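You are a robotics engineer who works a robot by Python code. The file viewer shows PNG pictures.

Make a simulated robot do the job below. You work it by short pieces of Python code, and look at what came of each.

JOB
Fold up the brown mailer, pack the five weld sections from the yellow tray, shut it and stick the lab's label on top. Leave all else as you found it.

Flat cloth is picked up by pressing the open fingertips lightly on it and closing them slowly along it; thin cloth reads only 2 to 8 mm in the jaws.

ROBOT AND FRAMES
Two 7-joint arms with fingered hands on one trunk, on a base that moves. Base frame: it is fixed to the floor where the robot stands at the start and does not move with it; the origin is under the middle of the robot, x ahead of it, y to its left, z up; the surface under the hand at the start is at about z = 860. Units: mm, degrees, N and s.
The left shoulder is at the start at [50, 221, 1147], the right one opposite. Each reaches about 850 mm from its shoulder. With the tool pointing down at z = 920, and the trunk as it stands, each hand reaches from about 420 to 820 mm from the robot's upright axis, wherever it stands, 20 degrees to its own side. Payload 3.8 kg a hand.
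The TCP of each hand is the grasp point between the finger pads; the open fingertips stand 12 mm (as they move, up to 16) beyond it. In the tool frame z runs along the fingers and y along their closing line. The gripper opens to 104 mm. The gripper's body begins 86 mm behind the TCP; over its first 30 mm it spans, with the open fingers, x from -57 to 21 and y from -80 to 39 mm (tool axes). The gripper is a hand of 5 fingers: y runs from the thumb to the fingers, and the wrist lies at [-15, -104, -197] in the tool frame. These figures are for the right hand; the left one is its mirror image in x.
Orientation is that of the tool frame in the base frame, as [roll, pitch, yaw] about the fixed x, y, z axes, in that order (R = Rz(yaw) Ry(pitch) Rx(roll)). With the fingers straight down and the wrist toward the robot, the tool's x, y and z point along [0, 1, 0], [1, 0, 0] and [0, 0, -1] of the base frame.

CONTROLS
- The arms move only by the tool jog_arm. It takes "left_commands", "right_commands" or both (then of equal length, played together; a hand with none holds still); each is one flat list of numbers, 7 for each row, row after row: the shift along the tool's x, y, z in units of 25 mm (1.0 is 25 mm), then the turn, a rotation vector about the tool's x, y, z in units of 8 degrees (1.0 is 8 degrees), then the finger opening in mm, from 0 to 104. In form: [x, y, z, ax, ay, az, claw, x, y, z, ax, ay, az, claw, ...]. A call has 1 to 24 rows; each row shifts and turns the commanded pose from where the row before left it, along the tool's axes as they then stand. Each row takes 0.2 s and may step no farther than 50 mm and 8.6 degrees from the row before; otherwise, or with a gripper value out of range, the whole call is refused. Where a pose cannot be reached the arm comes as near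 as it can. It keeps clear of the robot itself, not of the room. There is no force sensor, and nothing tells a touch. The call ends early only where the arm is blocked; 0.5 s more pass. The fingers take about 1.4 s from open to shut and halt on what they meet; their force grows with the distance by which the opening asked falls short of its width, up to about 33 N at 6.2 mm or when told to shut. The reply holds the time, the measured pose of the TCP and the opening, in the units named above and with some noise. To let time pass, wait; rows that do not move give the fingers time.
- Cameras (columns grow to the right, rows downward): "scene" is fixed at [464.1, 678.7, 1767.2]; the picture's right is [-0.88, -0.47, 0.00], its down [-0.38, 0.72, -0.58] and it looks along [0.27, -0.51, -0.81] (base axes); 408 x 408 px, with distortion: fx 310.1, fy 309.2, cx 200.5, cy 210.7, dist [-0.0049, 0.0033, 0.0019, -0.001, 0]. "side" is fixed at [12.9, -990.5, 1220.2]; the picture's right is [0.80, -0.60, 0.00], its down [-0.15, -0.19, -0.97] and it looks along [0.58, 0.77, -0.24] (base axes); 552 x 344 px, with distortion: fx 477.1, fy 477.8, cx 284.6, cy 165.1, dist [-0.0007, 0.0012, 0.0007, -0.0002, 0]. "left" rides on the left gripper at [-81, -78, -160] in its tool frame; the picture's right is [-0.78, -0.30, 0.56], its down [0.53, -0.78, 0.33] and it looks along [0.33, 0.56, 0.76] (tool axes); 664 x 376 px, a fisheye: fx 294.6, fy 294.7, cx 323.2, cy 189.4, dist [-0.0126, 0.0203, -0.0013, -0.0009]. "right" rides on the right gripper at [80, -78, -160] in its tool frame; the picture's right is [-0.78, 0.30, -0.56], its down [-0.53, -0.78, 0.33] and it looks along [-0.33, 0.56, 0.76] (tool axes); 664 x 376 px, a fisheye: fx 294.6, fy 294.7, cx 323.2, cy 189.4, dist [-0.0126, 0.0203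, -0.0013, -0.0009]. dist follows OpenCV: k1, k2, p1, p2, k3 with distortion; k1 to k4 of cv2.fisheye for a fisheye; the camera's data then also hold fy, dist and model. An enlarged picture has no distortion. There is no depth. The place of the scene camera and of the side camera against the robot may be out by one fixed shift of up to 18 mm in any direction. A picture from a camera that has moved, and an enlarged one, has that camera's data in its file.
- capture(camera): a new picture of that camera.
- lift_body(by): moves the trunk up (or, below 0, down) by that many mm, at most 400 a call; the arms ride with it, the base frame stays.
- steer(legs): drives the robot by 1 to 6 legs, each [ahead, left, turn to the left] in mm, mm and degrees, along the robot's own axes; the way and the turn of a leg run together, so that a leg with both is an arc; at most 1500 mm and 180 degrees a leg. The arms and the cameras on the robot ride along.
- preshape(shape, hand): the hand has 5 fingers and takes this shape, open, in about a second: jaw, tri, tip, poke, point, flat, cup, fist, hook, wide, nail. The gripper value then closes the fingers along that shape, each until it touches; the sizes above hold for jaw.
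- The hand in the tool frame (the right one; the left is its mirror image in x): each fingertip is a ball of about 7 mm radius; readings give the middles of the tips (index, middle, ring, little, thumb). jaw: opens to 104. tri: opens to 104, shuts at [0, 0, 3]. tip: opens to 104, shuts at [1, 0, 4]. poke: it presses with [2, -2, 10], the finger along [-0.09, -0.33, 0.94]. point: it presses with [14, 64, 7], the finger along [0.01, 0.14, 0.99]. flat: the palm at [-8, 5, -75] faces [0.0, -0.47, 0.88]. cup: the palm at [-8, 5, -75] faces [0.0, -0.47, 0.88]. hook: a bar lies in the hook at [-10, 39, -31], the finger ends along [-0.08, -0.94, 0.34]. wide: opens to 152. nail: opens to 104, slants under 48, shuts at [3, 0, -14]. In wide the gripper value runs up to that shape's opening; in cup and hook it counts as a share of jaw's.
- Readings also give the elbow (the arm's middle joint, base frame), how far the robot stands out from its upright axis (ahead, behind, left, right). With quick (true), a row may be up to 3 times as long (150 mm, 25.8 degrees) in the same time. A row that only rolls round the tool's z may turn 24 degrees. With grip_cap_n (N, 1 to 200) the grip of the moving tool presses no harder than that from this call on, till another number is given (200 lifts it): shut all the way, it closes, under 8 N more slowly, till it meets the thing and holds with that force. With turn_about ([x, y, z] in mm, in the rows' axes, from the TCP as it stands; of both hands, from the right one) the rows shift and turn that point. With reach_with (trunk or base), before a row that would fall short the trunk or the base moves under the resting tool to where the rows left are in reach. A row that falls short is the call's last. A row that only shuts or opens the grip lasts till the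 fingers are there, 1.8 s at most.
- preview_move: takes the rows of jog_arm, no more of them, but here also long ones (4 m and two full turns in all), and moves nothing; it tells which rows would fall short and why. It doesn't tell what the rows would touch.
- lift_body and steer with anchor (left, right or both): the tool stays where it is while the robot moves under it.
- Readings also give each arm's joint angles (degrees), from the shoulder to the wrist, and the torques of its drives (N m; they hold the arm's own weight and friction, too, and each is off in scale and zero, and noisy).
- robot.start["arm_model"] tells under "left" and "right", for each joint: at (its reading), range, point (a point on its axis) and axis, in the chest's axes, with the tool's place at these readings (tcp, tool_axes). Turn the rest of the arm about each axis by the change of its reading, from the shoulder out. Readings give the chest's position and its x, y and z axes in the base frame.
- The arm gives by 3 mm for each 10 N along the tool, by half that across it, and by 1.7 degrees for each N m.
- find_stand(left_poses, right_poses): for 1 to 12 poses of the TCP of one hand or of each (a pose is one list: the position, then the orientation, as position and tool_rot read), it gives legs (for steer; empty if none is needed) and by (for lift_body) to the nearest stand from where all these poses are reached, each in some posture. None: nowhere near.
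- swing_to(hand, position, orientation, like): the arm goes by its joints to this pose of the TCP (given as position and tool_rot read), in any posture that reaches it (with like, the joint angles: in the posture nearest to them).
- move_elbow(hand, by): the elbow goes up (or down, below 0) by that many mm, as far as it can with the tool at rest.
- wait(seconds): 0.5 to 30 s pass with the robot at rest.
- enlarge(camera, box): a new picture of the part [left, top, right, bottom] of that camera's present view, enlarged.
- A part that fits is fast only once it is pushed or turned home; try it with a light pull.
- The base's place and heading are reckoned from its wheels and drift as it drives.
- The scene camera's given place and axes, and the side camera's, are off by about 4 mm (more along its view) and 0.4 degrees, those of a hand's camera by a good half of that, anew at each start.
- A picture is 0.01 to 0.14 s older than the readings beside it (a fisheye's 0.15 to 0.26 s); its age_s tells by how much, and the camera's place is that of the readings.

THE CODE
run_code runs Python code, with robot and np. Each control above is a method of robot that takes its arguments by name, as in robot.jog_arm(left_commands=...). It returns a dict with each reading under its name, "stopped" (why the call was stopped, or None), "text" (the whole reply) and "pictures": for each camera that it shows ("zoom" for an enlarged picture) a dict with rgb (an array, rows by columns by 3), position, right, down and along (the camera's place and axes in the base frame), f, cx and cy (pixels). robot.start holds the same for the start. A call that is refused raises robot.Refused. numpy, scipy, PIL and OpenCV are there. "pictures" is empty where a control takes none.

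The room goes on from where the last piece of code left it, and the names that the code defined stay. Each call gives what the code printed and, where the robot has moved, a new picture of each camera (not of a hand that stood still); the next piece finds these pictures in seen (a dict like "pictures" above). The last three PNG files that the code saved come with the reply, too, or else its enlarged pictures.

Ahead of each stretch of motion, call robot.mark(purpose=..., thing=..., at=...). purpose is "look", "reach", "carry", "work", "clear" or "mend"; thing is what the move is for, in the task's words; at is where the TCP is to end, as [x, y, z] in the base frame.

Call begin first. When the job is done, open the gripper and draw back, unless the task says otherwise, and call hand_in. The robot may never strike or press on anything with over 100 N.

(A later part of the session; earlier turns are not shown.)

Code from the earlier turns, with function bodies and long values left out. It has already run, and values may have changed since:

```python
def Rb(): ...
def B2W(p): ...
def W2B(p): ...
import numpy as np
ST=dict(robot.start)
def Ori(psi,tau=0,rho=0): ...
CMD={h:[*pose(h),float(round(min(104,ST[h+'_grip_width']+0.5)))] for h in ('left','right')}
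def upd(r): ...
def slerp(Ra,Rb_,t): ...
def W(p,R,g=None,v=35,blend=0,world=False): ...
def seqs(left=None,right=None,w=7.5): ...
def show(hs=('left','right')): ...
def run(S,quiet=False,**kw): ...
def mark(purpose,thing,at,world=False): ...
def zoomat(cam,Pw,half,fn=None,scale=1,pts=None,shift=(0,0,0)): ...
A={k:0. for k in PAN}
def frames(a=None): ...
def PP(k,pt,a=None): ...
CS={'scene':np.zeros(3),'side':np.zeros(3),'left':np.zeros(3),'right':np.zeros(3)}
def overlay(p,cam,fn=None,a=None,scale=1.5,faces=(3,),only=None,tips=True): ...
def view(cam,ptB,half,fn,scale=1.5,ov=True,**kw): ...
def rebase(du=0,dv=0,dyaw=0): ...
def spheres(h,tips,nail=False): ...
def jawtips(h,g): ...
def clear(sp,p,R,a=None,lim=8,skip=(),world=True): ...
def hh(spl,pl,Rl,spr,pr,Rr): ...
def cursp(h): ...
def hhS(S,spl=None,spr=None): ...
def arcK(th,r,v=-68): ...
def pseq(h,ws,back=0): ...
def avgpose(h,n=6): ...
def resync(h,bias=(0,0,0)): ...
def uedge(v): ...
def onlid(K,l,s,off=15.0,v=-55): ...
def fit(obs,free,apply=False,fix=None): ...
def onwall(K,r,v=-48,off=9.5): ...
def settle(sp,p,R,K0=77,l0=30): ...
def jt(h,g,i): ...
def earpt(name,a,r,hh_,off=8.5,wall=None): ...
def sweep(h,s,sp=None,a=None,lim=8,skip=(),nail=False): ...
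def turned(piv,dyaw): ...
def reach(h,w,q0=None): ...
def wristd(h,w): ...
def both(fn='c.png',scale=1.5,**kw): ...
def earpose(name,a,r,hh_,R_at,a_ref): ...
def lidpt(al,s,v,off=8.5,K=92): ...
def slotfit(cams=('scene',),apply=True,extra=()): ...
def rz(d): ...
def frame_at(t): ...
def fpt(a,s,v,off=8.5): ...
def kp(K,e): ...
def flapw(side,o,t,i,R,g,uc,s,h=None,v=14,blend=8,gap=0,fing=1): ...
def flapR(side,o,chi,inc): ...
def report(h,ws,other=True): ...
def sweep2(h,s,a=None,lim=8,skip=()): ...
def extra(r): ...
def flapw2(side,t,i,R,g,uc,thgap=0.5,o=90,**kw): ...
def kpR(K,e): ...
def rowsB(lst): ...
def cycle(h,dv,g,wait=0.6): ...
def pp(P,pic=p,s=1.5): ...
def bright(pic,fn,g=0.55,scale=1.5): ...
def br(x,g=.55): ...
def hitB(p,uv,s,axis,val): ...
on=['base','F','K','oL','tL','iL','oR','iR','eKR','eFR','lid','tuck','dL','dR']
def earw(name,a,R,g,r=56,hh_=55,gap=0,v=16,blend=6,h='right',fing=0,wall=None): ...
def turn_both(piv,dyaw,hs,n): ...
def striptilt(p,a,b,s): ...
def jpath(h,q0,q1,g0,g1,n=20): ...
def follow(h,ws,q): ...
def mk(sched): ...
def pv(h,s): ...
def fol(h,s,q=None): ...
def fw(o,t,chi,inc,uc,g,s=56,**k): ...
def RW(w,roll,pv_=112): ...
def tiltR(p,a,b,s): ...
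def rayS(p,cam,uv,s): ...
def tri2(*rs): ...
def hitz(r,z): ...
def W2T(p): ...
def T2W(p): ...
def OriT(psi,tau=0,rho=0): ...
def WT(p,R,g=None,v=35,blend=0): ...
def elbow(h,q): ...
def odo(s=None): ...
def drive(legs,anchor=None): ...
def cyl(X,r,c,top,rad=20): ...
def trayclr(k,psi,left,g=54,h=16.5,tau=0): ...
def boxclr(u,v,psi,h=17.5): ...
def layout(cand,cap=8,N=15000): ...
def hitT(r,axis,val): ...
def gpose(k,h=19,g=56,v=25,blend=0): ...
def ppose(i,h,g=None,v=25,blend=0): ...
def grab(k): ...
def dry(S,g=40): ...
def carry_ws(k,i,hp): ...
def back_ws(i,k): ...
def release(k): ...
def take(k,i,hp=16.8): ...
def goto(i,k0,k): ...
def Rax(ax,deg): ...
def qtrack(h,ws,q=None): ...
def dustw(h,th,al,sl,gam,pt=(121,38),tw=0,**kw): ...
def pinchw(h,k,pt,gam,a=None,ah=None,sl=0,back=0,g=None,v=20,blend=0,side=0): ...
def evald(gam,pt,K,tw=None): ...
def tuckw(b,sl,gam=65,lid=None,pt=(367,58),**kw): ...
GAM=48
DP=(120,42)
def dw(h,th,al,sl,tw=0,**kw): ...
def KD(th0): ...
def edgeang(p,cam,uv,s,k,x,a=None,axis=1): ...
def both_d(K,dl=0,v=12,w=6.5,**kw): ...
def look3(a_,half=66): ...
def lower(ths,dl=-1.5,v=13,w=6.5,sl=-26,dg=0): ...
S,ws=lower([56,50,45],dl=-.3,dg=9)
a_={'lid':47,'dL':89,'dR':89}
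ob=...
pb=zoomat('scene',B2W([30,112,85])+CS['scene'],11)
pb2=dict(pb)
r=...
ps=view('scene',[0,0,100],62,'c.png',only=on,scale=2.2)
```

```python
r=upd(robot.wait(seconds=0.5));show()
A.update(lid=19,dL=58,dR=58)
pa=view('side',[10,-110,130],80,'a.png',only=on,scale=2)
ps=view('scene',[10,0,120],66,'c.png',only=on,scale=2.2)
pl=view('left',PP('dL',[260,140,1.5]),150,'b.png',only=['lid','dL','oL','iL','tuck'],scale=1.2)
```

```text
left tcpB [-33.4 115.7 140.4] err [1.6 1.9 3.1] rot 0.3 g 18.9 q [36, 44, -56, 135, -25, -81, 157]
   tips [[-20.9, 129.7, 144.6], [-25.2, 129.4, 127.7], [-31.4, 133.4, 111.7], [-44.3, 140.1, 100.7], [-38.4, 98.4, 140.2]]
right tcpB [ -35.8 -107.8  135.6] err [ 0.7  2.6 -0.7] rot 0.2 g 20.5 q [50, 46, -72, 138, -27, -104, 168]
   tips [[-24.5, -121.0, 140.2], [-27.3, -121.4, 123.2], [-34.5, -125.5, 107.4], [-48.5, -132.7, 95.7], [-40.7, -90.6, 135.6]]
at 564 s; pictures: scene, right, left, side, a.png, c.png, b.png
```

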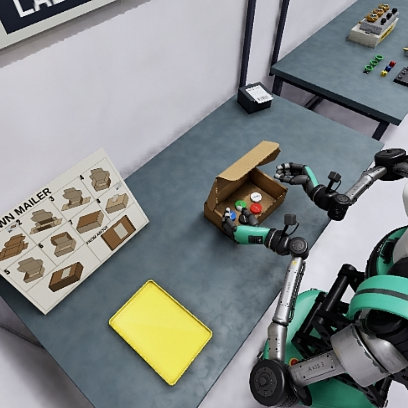

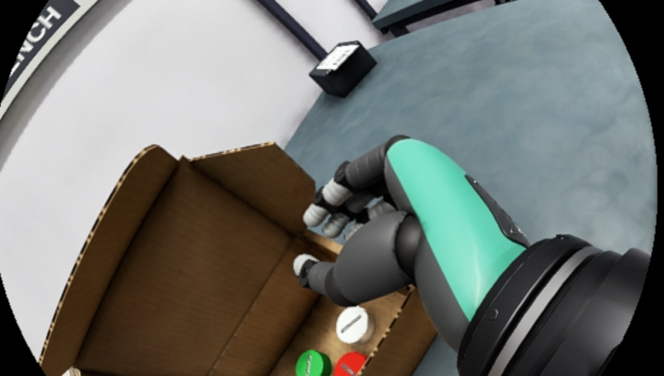

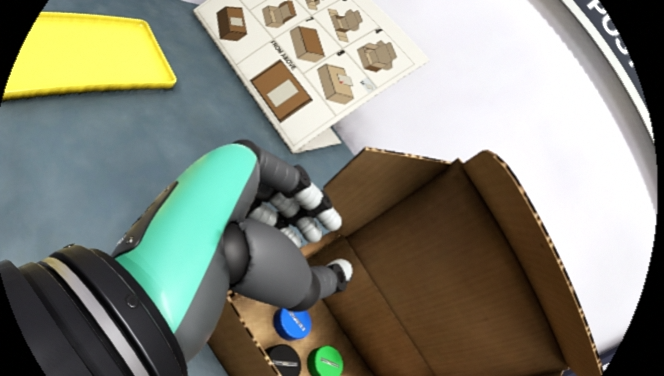

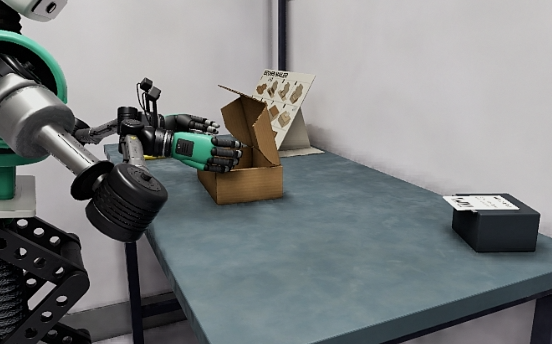

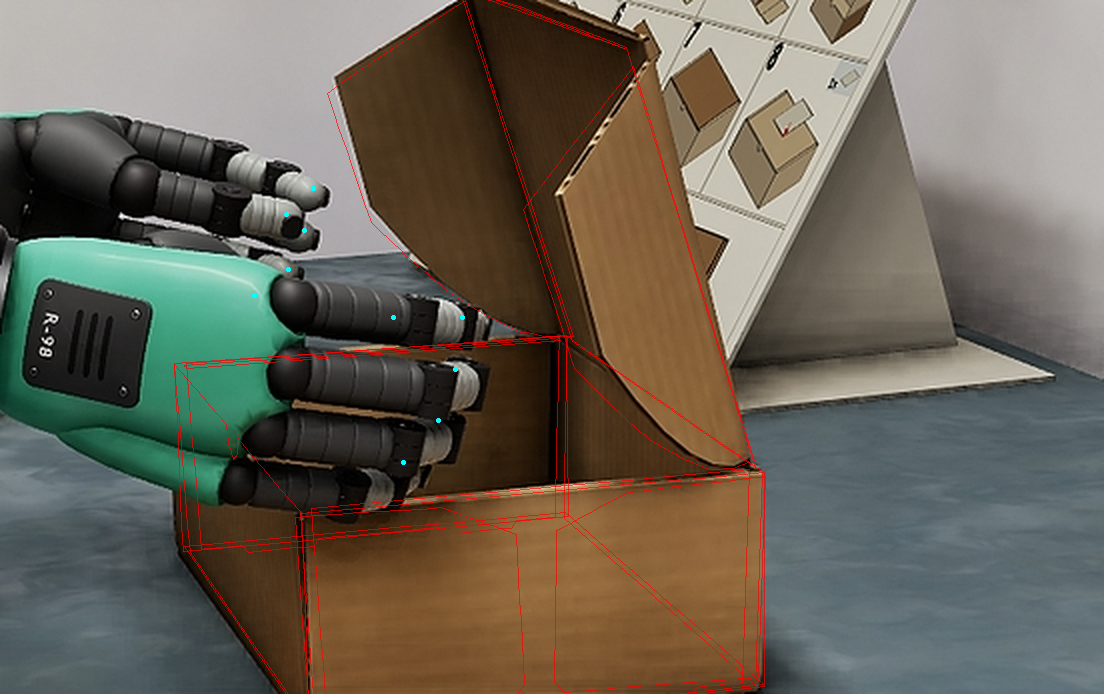

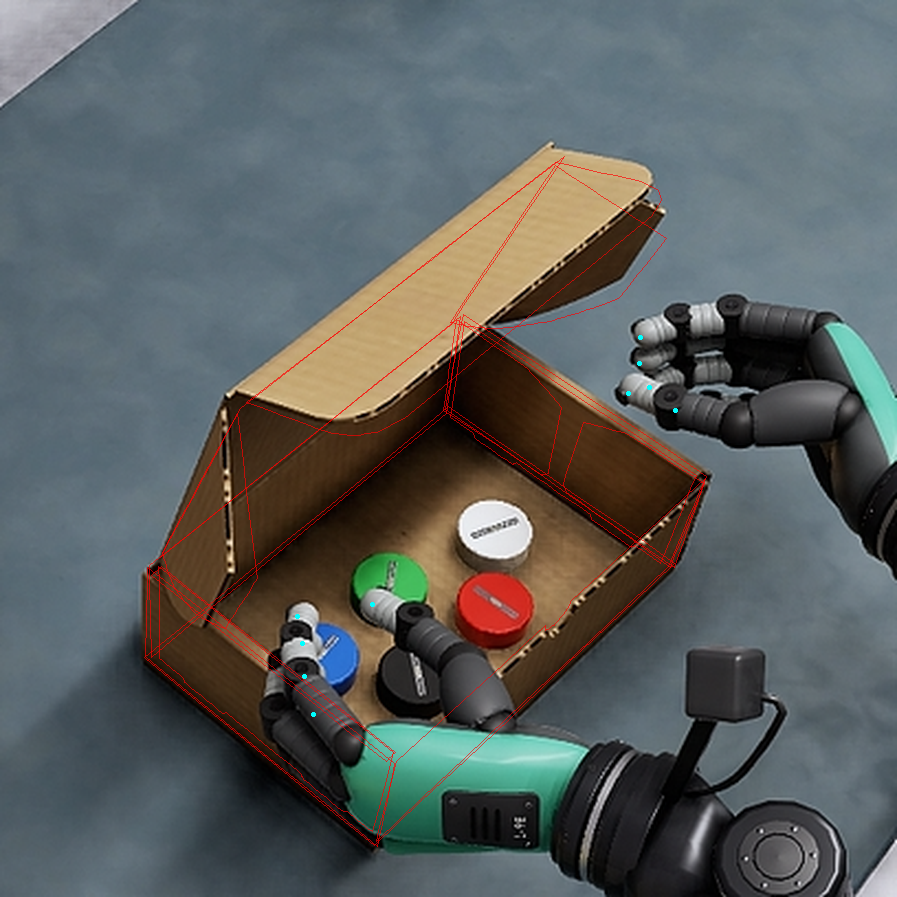

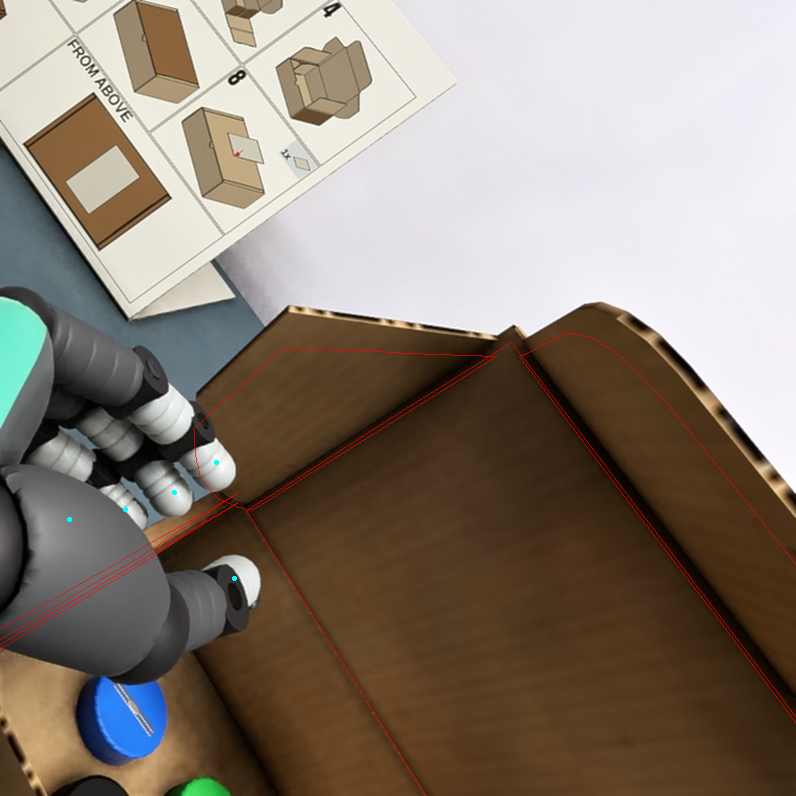

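```python
ob=[(ps,'scene',(231,395),2.2,'lid',(311,112.5,1.5)),(ps,'scene',(552,146),2.2,'lid',(311,-112.5,1.5)),(ps,'scene',(231,573),2.2,'dL',(280.5,181,1.5)),(ps,'scene',(205,625),2.2,'dL',(224.5,181,1.5)),(ps,'scene',(664,211),2.2,'dR',(280.5,-181,1.5)),(ps,'scene',(624,277),2.2,'dR',(224.5,-181,1.5)),(ps,'scene',(143,575),2.2,'oL',(80.5,201.2,0)),(ps,'scene',(711,475),2.2,'oR',(-80.5,-201.2,0)),(ps,'scene',(374,846),2.2,'oL',(-80.5,123.8,0))]
o=fit(ob,['du','dv','dyaw','lid','dL','dR'],apply=True)
fit([(pl,'left',(290,307),1.2,'dL',(280.5,181,1.5)),(pl,'left',(516,328),1.2,'lid',(311,112.5,1.5))],['lid','dL','dv'])
fit([(pa,'side',(559,196),2,'dR',(280.5,-181,1.5)),(pa,'side',(607,358),2,'dR',(224.5,-181,1.5)),(pa,'side',(336,79),2,'dL',(280.5,181,1.5)),(pa,'side',(371,205),2,'dL',(224.5,181,1.5))],['lid','dL','dR'])
print(edgeang(ps,'scene',(500,313),2.2,'tuck',382.5))
```

```text
{'du': -0.8, 'dv': -0.0, 'dyaw': -0.0, 'lid': 16.7, 'dL': 51.5, 'dR': 49.8} res px [-1, 2, 2, 1, 1, -3, -1, -1, 0, 1, -4, -1, 2, -3, 1, -1, 1, 5]
{'o': array([620.60384144,  19.1211349 , 860.        ]), 'yaw': np.float64(-17.22422914291178)}
{'lid': 16.1, 'dL': 51.5, 'dv': 3.1} res px [0, 0, 0, 0]
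{'lid': 16.6, 'dL': 56.4, 'dR': 49.8} res px [2, -1, -2, 0, 2, 2, 6, 7]
[np.float64(51.5), np.float64(51.75), np.float64(52.0), np.float64(152.5), np.float64(152.75), np.float64(153.0)]
at 564 s; pictures: none, as the robot has not moved
```

```python
A.update(dL=52,dR=50,tuck=52)
def lidhand(th,b,lf=122,dt=45,v0=-25,offF=0,offT=0,v=12,blend=0):
    a={'lid':92-th,'tuck':b,'dL':88,'dR':88}
    F=PP('lid',[156.7+lf,v0,-7-offF],a);Tn=PP('tuck',[311+dt,v0,-7.5-offT],a);d=F-Tn;D=np.linalg.norm(d);g=D-15
    tau=np.degrees(np.arctan2(d[2],d[0]))+np.degrees(1.2/D);R=Ori(0,tau,0)
    tip=(jt('left',g,0)+jt('left',g,1))/2
    w=W(F-R@(tip*[0,1,1]),R,g,v,blend);w['a']=a;w['tau']=tau;return w
KH=[(46,52),(46,70),(45,90),(43,108),(32,108),(20,108)]
WH=[lidhand(*k) for k in KH];report('left',WH,other=False);print([(round(w['tau']),round(w['g'])) for w in WH])
res=[]
for psi in(55,65,75,85):
  for tau in(15,30,45):
    for rho in(-10,0,10):
      for g in(0,30):
        for hz in(50,62):
            R=Ori(psi,tau,rho);sp=spheres('right',jawtips('right',g));X=sp[0][:,:3]@R.T+[0,0,hz];r=sp[0][:,3]
            lowm=X[:,2]<80;uu=np.where(lowm,X[:,0]-r,1e9);i=np.argmin(uu);kface=79.5+1.5+X[i,2]*0.035
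            p=np.array([kface-uu[i],-32-X[i,1],hz]);a=WH[0]['a']
            c=clear(sp,p,R,a=a,lim=25,world=False);oth=min([x for k,x in c.items() if k.split(':')[1]!=sp[1][i] and k.split(':')[0] not in('z0',)]+[25])
            w=W(p,R,g);hm=min(hh(spheres('left',jawtips('left',x['g'])),x['p'],x['R'],sp,w['p'],w['R'])[0] for x in WH[::2])
            res.append((round(oth,1),hm,wristd('right',w),psi,tau,rho,g,hz,sp[1][i],X[i,2].round(),p.round(1).tolist()))
res=[x for x in res if x[1]>18 and x[2]<612];res.sort(key=lambda x:-x[0])
for x in res[:14]: print(x)
```

```text
[46, 52, 88, 88] [-32. -25. 186.] {'lid:idx3': 0.3, 'lid:mid3': -0.3, 'lid:ring3': 3.7, 'tuck:th3': 0.1} table 99 wd 486 
[46, 70, 88, 88] [-32. -25. 179.] {'lid:idx3': 0.2, 'lid:mid3': -0.2, 'lid:ring3': 3.5, 'tuck:th3': 0.1} table 99 wd 447 
[47, 90, 88, 88] [-32. -25. 170.] {'lid:idx3': 0.2, 'lid:mid3': -0.2, 'lid:ring3': 3.0, 'tuck:th3': 0.0} table 99 wd 404 
[49, 108, 88, 88] [-30. -25. 161.] {'lid:idx3': 0.1, 'lid:mid3': -0.1, 'lid:ring3': 2.5, 'tuck:th3': 0.0} table 99 wd 368 
[60, 108, 88, 88] [-44. -25. 138.] {'lid:idx3': 0.1, 'lid:mid3': -0.1, 'lid:ring3': 2.5, 'tuck:th3': 0.0} table 99 wd 339 
[72, 108, 88, 88] [-53. -25. 110.] {'F:th3': 3.2, 'lid:idx3': 0.1, 'lid:mid3': -0.1, 'lid:ring3': 2.5, 'tuck:th3': 0.0} table 79 wd 334 
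[(-15, 62), (-5, 59), (8, 53), (22, 45), (33, 45), (45, 45)]
(2.0, 36.5, 570, 75, 15, 10, 0, 50, 'th2', np.float64(78.0), [98.3, -2.3, 50.0])
(1.5, 81.5, 590, 85, 15, 10, 0, 50, 'idx3', np.float64(49.0), [95.3, -40.3, 50.0])
(1.5, 76.1, 589, 85, 15, 10, 0, 62, 'idx3', np.float64(61.0), [95.7, -40.3, 62.0])
(1.2, 27.9, 574, 75, 15, 10, 30, 50, 'th2', np.float64(76.0), [100.9, 6.2, 50.0])
(0.6, 30.2, 543, 65, 15, 10, 0, 62, 'th2', np.float64(75.0), [100.8, -12.8, 62.0])
(0.6, 19.9, 550, 65, 15, 10, 30, 62, 'th2', np.float64(72.0), [106.0, -2.6, 62.0])
(0.6, 45.2, 566, 75, 15, 10, 0, 62, 'th2', np.float64(75.0), [97.3, -11.8, 62.0])
(0.6, 34.0, 571, 75, 15, 10, 30, 62, 'th2', np.float64(72.0), [100.7, -0.8, 62.0])
(0.6, 45.1, 567, 85, 15, 0, 30, 62, 'th2', np.float64(72.0), [96.9, -0.1, 62.0])
(0.6, 47.5, 594, 85, 15, 10, 30, 50, 'th2', np.float64(60.0), [94.7, 0.1, 50.0])
(0.6, 46.4, 593, 85, 15, 10, 30, 62, 'th2', np.float64(72.0), [95.1, 0.1, 62.0])
(0.6, 74.8, 586, 85, 30, 10, 30, 62, 'th2', np.float64(63.0), [96.5, 1.4, 62.0])
(0.5, 64.1, 566, 85, 30, 0, 0, 62, 'th2', np.float64(75.0), [97.3, -2.5, 62.0])
(0.4, 79.0, 582, 85, 30, 10, 0, 62, 'idx3', np.float64(63.0), [95.4, -40.5, 62.0])
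at 564 s; pictures: none, as the robot has not moved
```

```python
GAM=54;TH1=75.3;AL={'left':52,'right':50}
def dw2(h,th,al,sl,tw=0,dl=0,dg=0,**kw): return dustw(h,th,al,sl,GAM+dg,(DP[0]+dl,DP[1]),tw=tw,tuck=52,**kw)
WS={}
for h in('left','right'):
    s=1 if h=='left' else -1;hv=dw2(h,TH1,AL[h],-6,-3,back=30,g=28,v=22,blend=10);e=dw2(h,TH1,AL[h],-6,-3,g=20,v=11)
    p=W2B(CMD[h][0]);WS[h]=[W(p+[-6,s*14,34],slerp(Rb().T@CMD[h][1],Rb().T@hv['R'],.4),26,v=22,blend=18),hv,e];print(W2B(hv['p']),W2B(e['p']))
S=seqs(left=WS['left'],right=WS['right']);print(len(S['left']),hhS(S))
for h in S:
    print(sweep2(h,S[h],lim=10,skip=('base',)),fol(h,S[h])[-1])
    rest=[dw2(h,*k,g=0) for k in((75,75,-16,-7),(73,102,-26,-12),(62,103,-26,-12),(46,103,-26,-12))]
    print(pv(h,S[h]+[(w['p'],w['R'],20) for w in rest]));report(h,rest[1:],other=False)
```

```text
[  1.7199846  153.58000509 209.86504278] [ 18.65720507 139.70806576 189.35407347]
[   3.13297565 -155.10954512  210.23573404] [  19.59533243 -140.85594942  189.60018658]
9 (130.3, 'wrist', 'wrist', 0)
{'dL:idx3': (0.8, 3), 'dL:mid3': (2.6, 4), 'dL:th3': (8.3, 7), 'table': (99, 0)} [61, 48, -48, 125, 25, -80, 112, 0]
every row is in reach
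[19, 102, 102, 52] [  6. 106. 184.] {'dL:idx3': -3.9, 'dL:mid3': -1.0, 'dL:ring3': 4.7, 'dL:th2': 3.9, 'dL:th3': -4.6} table 99 wd 341 
[30, 103, 103, 52] [-12. 105. 167.] {'dL:idx3': -3.9, 'dL:mid3': -1.0, 'dL:ring3': 4.7, 'dL:th2': 3.9, 'dL:th3': -4.6} table 99 wd 307 
[46, 103, 103, 52] [-33. 105. 138.] {'dL:idx3': -3.9, 'dL:mid3': -1.0, 'dL:ring3': 4.7, 'dL:th2': 3.9, 'dL:th3': -4.6} table 91 wd 299 
{'dR:idx3': (3.3, 3), 'dR:mid3': (-0.2, 4), 'dR:th3': (8.3, 7), 'table': (99, 0)} [71, 61, -59, 134, 27, -87, 128, 0]
right hand would fall short: row 3, 4 (row 3: joint 4 at its end (1 is at the shoulder); short by 15.0 mm and 6.0 degrees; another posture of the arm reaches the last pos
[19, 102, 102, 52] [   6. -106.  184.] {'dR:idx3': -3.9, 'dR:mid3': -1.0, 'dR:ring3': 4.7, 'dR:th2': 3.9, 'dR:th3': -4.6} table 99 wd 315 
[30, 103, 103, 52] [ -12. -105.  167.] {'dR:idx3': -3.9, 'dR:mid3': -1.0, 'dR:ring3': 4.7, 'dR:th2': 3.9, 'dR:th3': -4.6} table 99 wd 286 
[46, 103, 103, 52] [ -33. -105.  138.] {'dR:idx3': -3.9, 'dR:mid3': -1.0, 'dR:ring3': 4.7, 'dR:th2': 3.9, 'dR:th3': -4.6} table 91 wd 284
at 564 s; pictures: scene, side
```

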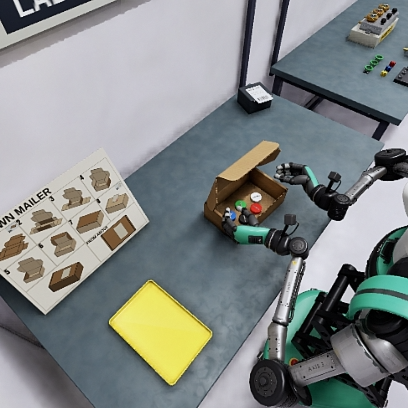

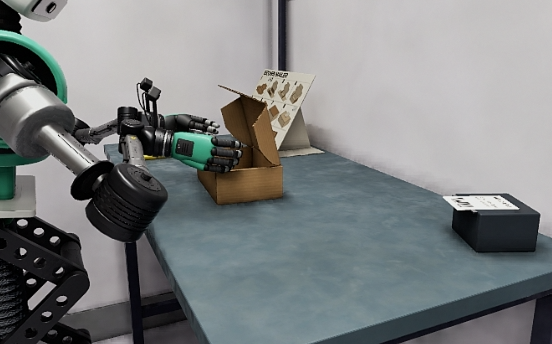

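```python
def appr(h,f1=.45,o1=(4,30,24),dt=40):
    s=1 if h=='left' else -1;k='dL' if s>0 else 'dR';e=dw2(h,TH1,AL[h],-6,-3,g=20,v=12)
    f=frames()[k][:3,:3]@np.array([0,s,0.]);Re=Rb().T@e['R'];R0=Rb().T@CMD[h][1];p=W2B(CMD[h][0])
    return [W(p+np.array(o1)*[1,s,1],slerp(R0,Re,f1),28,v=22,blend=18),W(W2B(e['p'])+f*dt,slerp(R0,Re,.85),28,v=20,blend=12),e]
for f1,o1 in[(.45,(4,30,24)),(.3,(10,28,20)),(.55,(10,28,26))]:
    S=seqs(left=appr('left',f1,o1),right=appr('right',f1,o1));print(len(S['left']),hhS(S))
    for h in S: print(sweep2(h,S[h],lim=10,skip=('base',)),[wristd(h,dict(p=p,R=R)) for p,R,g in S[h]],pv(h,S[h]))
```

```text
9 (136.2, 'wrist', 'wrist', 0)
{'dL:idx3': (4.9, 3), 'dL:th3': (8.3, 8), 'dL:mid3': (9.2, 8), 'table': (97.3, 0, 'lit3')} [287, 279, 277, 284, 298, 312, 322, 333, 339] every row is in reach
{'dR:idx3': (3.6, 3), 'dR:mid3': (9.2, 8), 'dR:th3': (8.3, 8), 'table': (96.2, 0, 'lit3')} [268, 252, 243, 244, 253, 268, 279, 291, 298] right hand would fall short: row 3, 4 (row 3: joint 4 at its end (1 is at the shoulder); short by 8.0 mm and 4.0 degrees; another posture of the arm reaches the last pose
9 (139.7, 'wrist', 'wrist', 0)
{'dL:idx3': (3.0, 2), 'dL:th3': (8.3, 8), 'dL:mid3': (9.2, 8), 'table': (97.9, 0, 'lit3')} [288, 283, 283, 288, 298, 312, 322, 333, 339] every row is in reach
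{'dR:idx3': (2.7, 2), 'dR:th3': (8.3, 8), 'dR:mid3': (9.2, 8), 'table': (97.2, 0, 'lit3')} [269, 254, 248, 248, 254, 268, 280, 291, 298] every row is in reach
9 (133.5, 'wrist', 'wrist', 0)
{'dL:idx3': (0.6, 3), 'dL:th3': (8.3, 8), 'dL:mid3': (9.2, 8), 'table': (96.7, 0, 'lit3')} [288, 282, 281, 286, 298, 312, 322, 333, 339] every row is in reach
{'dR:idx3': (-0.3, 3), 'dR:mid3': (9.2, 8), 'dR:th3': (8.3, 8), 'table': (95.8, 0, 'lit3')} [270, 257, 248, 247, 253, 267, 279, 291, 298] every row is in reach
at 564 s; pictures: scene, side
```

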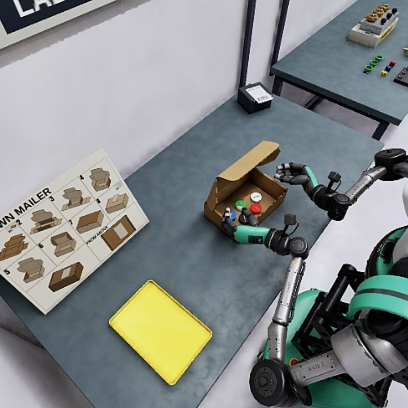

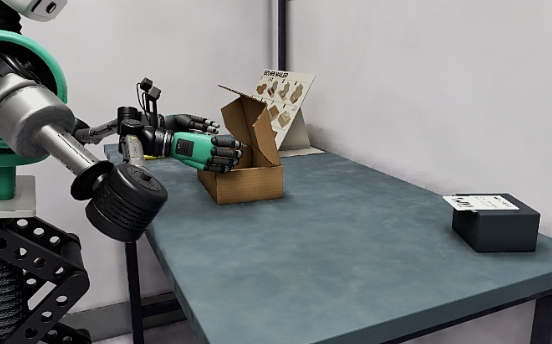

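```python
best=[]
for f1 in(.1,.2,.3):
  for o1 in[(8,34,14),(14,38,10),(8,40,20),(14,44,16),(20,44,8)]:
    for fr in(.55,.7):
      for dt in(34,42):
        def appr(h):
            s=1 if h=='left' else -1;k='dL' if s>0 else 'dR';e=dw2(h,TH1,AL[h],-6,-3,g=20,v=12)
            f=frames()[k][:3,:3]@np.array([0,s,0.]);Re=Rb().T@e['R'];R0=Rb().T@CMD[h][1];p=W2B(CMD[h][0])
            return [W(p+np.array(o1)*[1,s,1],slerp(R0,Re,f1),32,v=22,blend=18),W(W2B(e['p'])+f*dt,slerp(R0,Re,fr),32,v=20,blend=12),e]
        S=seqs(left=appr('left'),right=appr('right'))
        c=min([v[0] for k,v in sweep2('right',S['right'],lim=10,skip=('base',)).items()]);wd=min(wristd('right',dict(p=p,R=R)) for p,R,g in S['right'])
        best.append((c,wd,f1,o1,fr,dt,S))
ok=sorted([b for b in best if b[1]>=250],key=lambda b:-b[0]);print([b[:6] for b in ok[:4]],max(b[1] for b in best))
S=ok[0][6];t={h:pv(h,S[h]) for h in S};print(t,sweep2('left',S['left'],lim=10,skip=('base',)))
assert all('every row' in x for x in t.values()) and ok[0][0]>3
mark('mend','mailer dust flaps',S['left'][-1][0],world=True)
r=run(S,quiet=True);extra(r)
r=run({h:[(CMD[h][0],CMD[h][1],0.)]*2 for h in S},grip_cap_n=24);extra(r)
pl,pr,ps=look3({})
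```

```text
[(8.3, 251, 0.1, (14, 44, 16), 0.55, 34), (8.3, 250, 0.1, (14, 44, 16), 0.7, 34), (8.3, 253, 0.1, (20, 44, 8), 0.55, 34), (8.3, 253, 0.1, (20, 44, 8), 0.7, 34)] 253
{'left': 'every row is in reach', 'right': 'every row is in reach'} {'dL:idx3': (8.5, 8), 'dL:mid3': (9.2, 8), 'dL:th3': (8.3, 8), 'table': (94.1, 0, 'lit3')}
t 567.3
left tcpB [ 21.  144.1 190.2] err [2.3 4.4 0.8] rot 0.4 g 0.2 q [62, 48, -48, 125, 26, -80, 112]
   tips [[31.9, 139.7, 197.8], [22.0, 151.7, 180.9], [10.6, 161.0, 169.9], [-1.7, 175.4, 168.8], [20.1, 136.2, 189.9]]
right tcpB [  22.  -139.2  189.6] err [ 2.4  1.6 -0. ] rot 0.3 g 0.0 q [59, 56, -47, 134, 23, -90, 121]
   tips [[32.6, -138.0, 193.2], [22.5, -147.8, 180.4], [13.8, -157.1, 169.3], [-0.5, -170.4, 168.4], [20.4, -133.4, 187.7]]
at 567 s; pictures: scene, right, left, side, a.png, b.png, c.png
```

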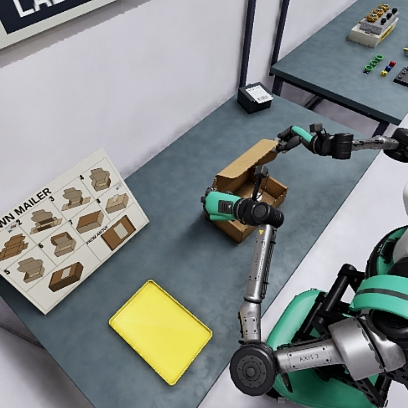

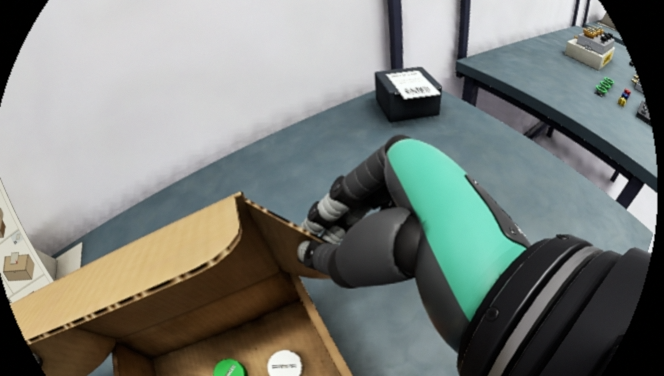

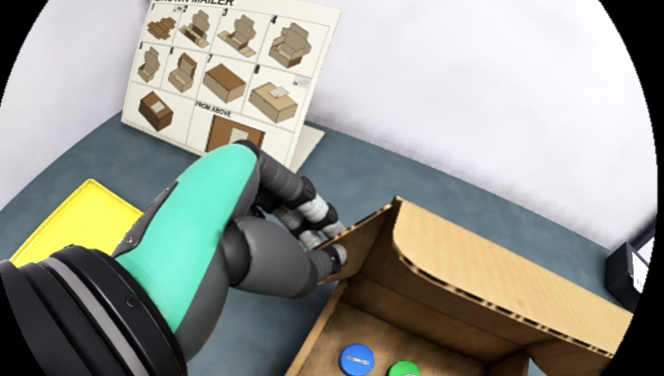

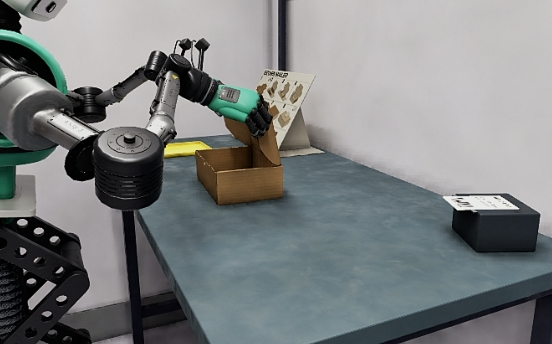

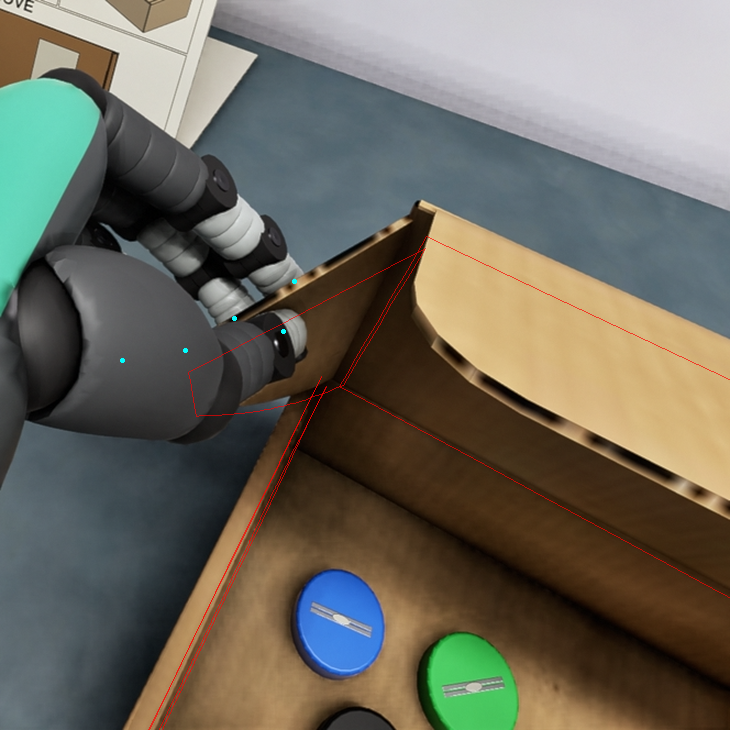

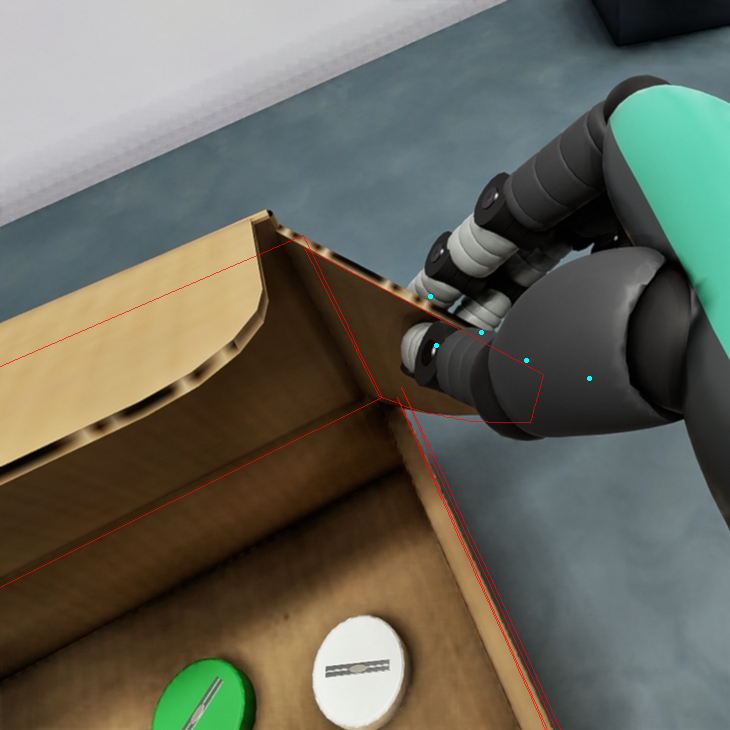

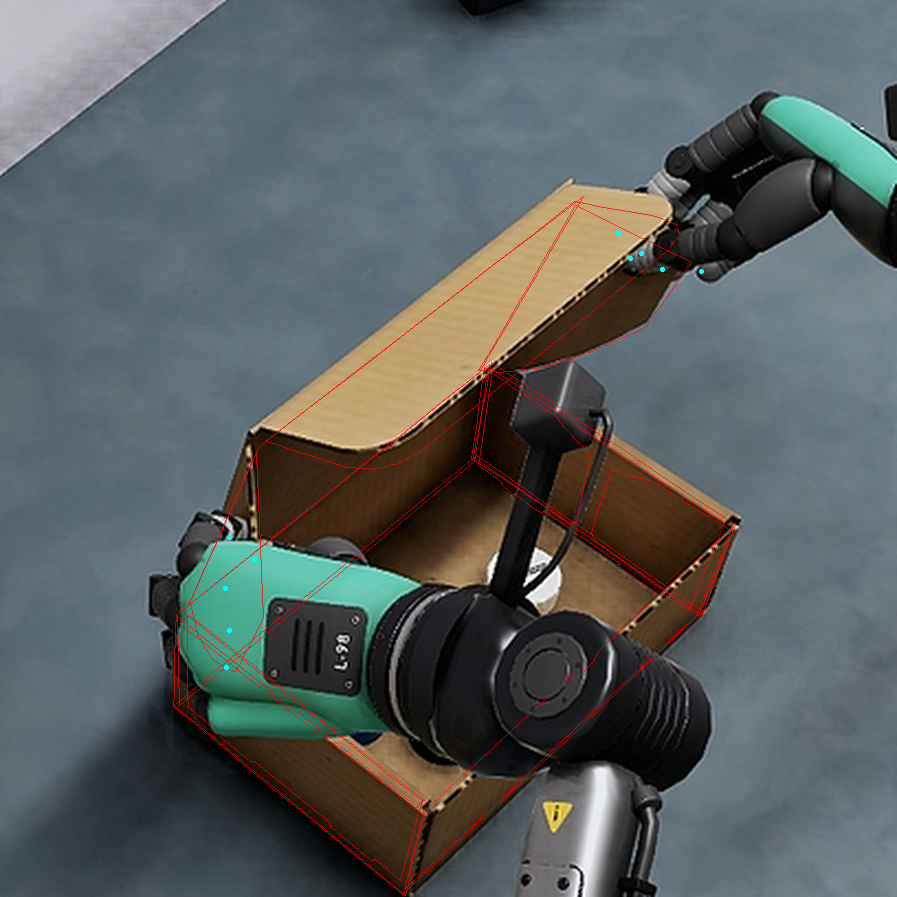

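```python
DP=(119,45);ALC={'left':(101,-11),'right':(104,-14)}
ws={h:[dw2(h,77,68,-13,-6,dl=-.5,g=0,v=12),dw2(h,76,86,-21,-9,dl=-1,g=0,v=12),dw2(h,73.5,ALC[h][0],-26,ALC[h][1],dl=-1.2,g=0,v=12)] for h in('left','right')}
S=seqs(left=ws['left'],right=ws['right'],w=6.5);t={h:pv(h,S[h]) for h in S};print(t,hhS(S));assert all('every row' in x for x in t.values())
mark('work','mailer dust flaps and lid',dw2('left',45,101,-26,-11)['p'],world=True)
r=run(S,grip_cap_n=20);extra(r)
a_={'lid':18,'dL':95,'dR':95}
pl,pr,ps=look3(a_)
```

```text
{'left': 'every row is in reach', 'right': 'every row is in reach'} (103.1, 'wrist', 'wrist', 6)
t 569.2
left tcpB [  5.6 112.9 183.8] err [0.8 7.1 2.3] rot 1.8 g 0.2 q [61, 34, -50, 124, 17, -103, 143]
   tips [[14.5, 118.9, 184.7], [3.9, 118.7, 170.1], [-10.6, 114.2, 162.2], [-27.6, 122.0, 156.2], [5.9, 104.4, 185.8]]
right tcpB [   7.9 -106.1  181.2] err [ 2.6 -2.5 -0.5] rot 1.9 g 0.0 q [60, 36, -49, 129, 14, -116, 150]
   tips [[21.1, -109.2, 188.1], [6.4, -109.2, 169.6], [-8.4, -108.8, 158.1], [-26.0, -114.0, 154.4], [9.3, -98.0, 184.4]]
at 569 s; pictures: scene, right, left, side, a.png, b.png, c.png
```

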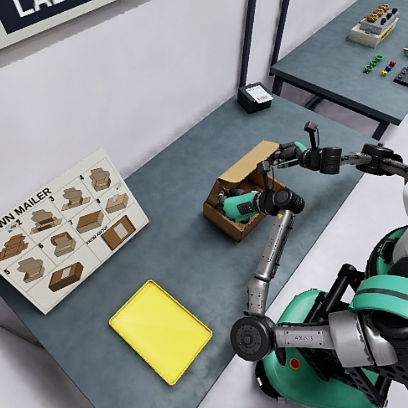

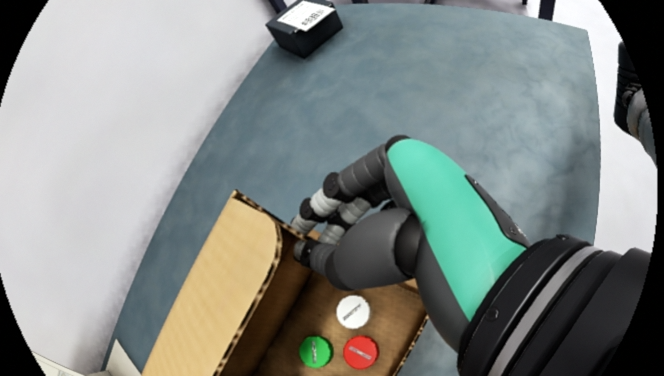

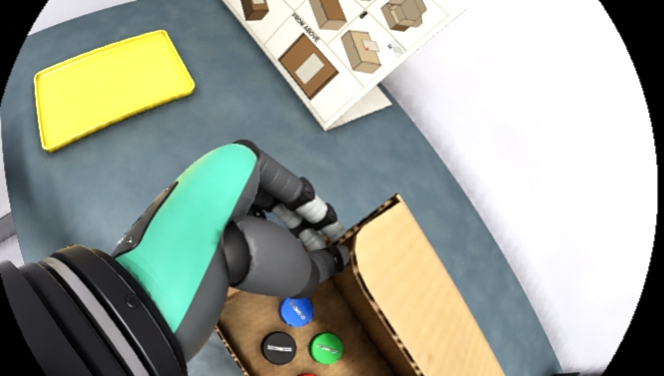

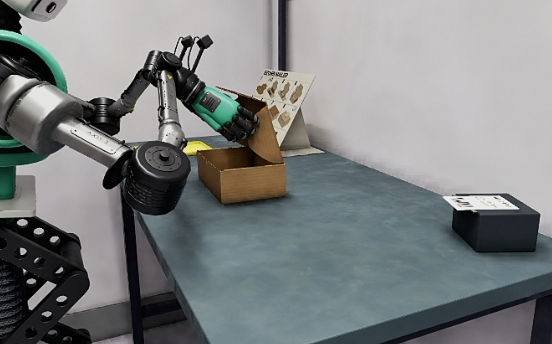

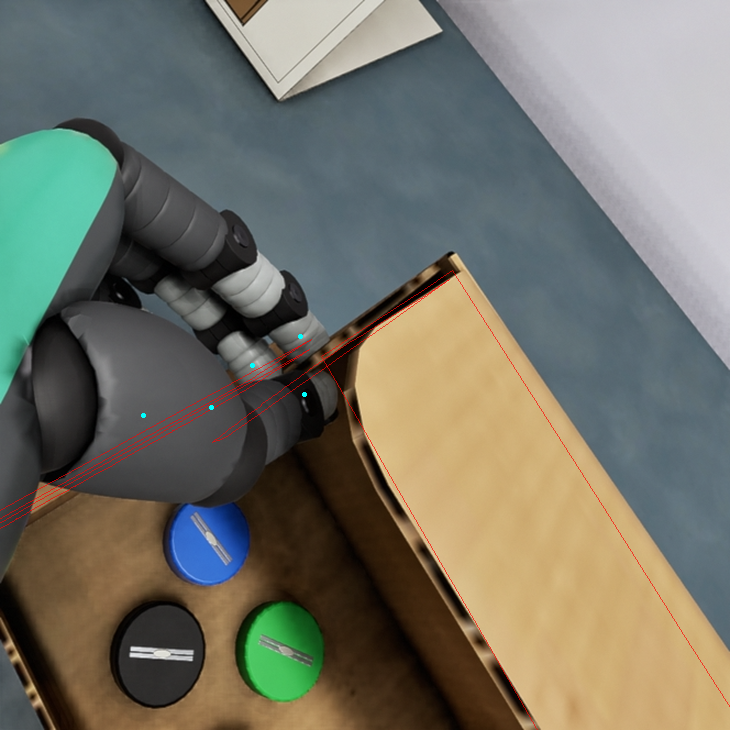

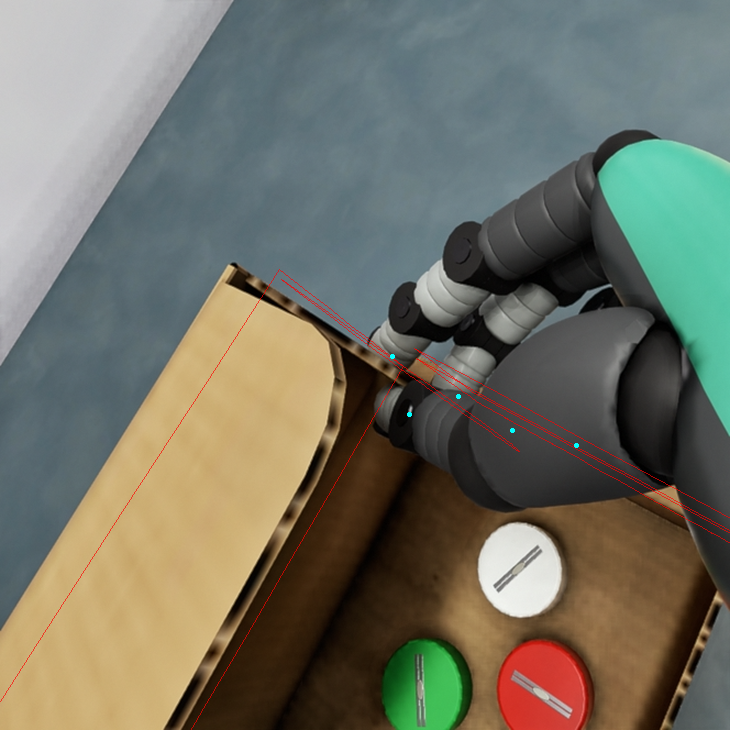

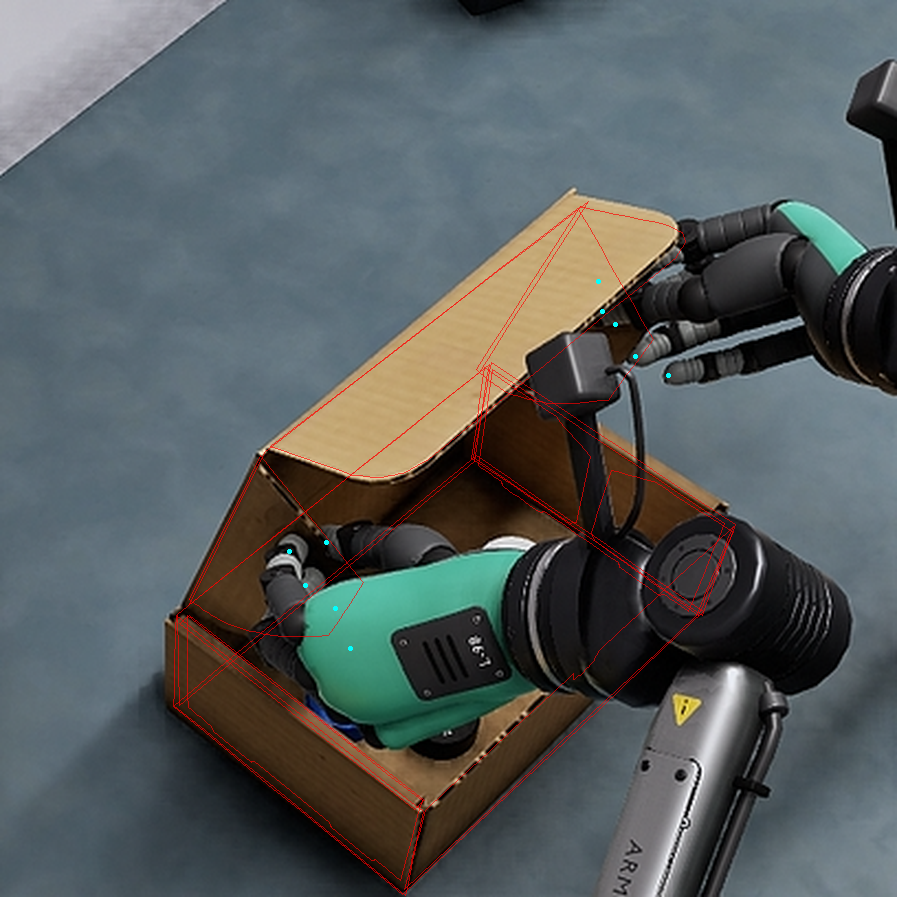

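```python
A.update(lid=18,dL=96,dR=96)
ob=[(ps,'scene',(165,620),2.2,'oL',(80.5,201.2,0)),(ps,'scene',(167,706),2.2,'oL',(80.5,123.8,0)),(ps,'scene',(259,453),2.2,'lid',(311,112.5,1.5)),(ps,'scene',(574,190),2.2,'lid',(311,-112.5,1.5)),(ps,'scene',(728,508),2.2,'oR',(-80.5,-201.2,0)),(ps,'scene',(404,892),2.2,'oL',(-80.5,123.8,0))]
o=fit(ob,['du','dv','dyaw','lid']);rebase(o['du'],o['dv']*.5,o['dyaw']*.5);A['lid']=o['lid']
ws={h:[dw2(h,t,ALC[h][0],-26,ALC[h][1],dl=-.3,dg=dg,g=0,v=13) for t,dg in((67,0),(59,1),(52,2),(46,3))]+[dw2(h,46,94,-24,-7,dl=-.3,dg=3,g=0,v=5)] for h in('left','right')}
S=seqs(left=ws['left'],right=ws['right'],w=6.5);t={h:pv(h,S[h]) for h in S};print(t,hhS(S),[W2B(CMD[h][0]) for h in S],W2B(ws['left'][0]['p']));assert all('every row' in x for x in t.values())
report('right',ws['right'][-1:])
r=run(S,grip_cap_n=18);extra(r)
A.update(lid=45,dL=90,dR=90)
pa=view('side',[0,-110,110],75,'a.png',only=on,scale=2)
ps=view('scene',[0,0,100],62,'c.png',only=on,scale=2.2)
print({h:W2T(ST[h+'_elbow']).round() for h in('left','right')})
```

```text
{'du': 5.6, 'dv': -0.9, 'dyaw': 1.8, 'lid': 18.6} res px [2, -1, -2, 2, 2, -3, -1, 2, -1, 0, -1, 0]
{'o': array([625.81944913,  17.03308881, 860.        ]), 'yaw': np.float64(-16.324229142911783)}
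{'left': 'every row is in reach', 'right': 'every row is in reach'} (103.1, 'wrist', 'wrist', 1) [array([  0.88177687, 106.25887556, 181.52158379]), array([  -1.9172087 , -103.04213435,  181.66640764])] [ -6.68666908 105.80961702 172.92893638]
[46, 94, 94, 52] [ -35. -111.  135.] {'dR:idx3': -2.9, 'dR:mid3': -1.2, 'dR:ring3': 3.2, 'dR:th2': 4.0, 'dR:th3': -3.5} table 89 wd 280 140.0
t 571.4
left tcpB [-34.1 115.5 136.3] err [0.9 4.4 1.8] rot 0.9 g 0.2 q [39, 43, -58, 134, -24, -84, 157]
   tips [[-27.2, 119.4, 142.1], [-30.4, 120.5, 123.9], [-39.2, 120.8, 108.8], [-53.2, 125.4, 97.5], [-34.7, 106.5, 136.1]]
right tcpB [ -32.3 -110.7  133.6] err [ 2.7  0.5 -0.9] rot 0.9 g 0.0 q [33, 42, -56, 137, -32, -96, 157]
   tips [[-24.5, -114.2, 135.3], [-28.1, -115.7, 121.8], [-36.9, -115.0, 107.4], [-51.5, -120.4, 95.3], [-33.5, -102.1, 132.7]]
{'left': array([-94., 653.,  99.]), 'right': array([ -97., -148.,   83.])}
at 571 s; pictures: scene, right, left, side, a.png, c.png
```

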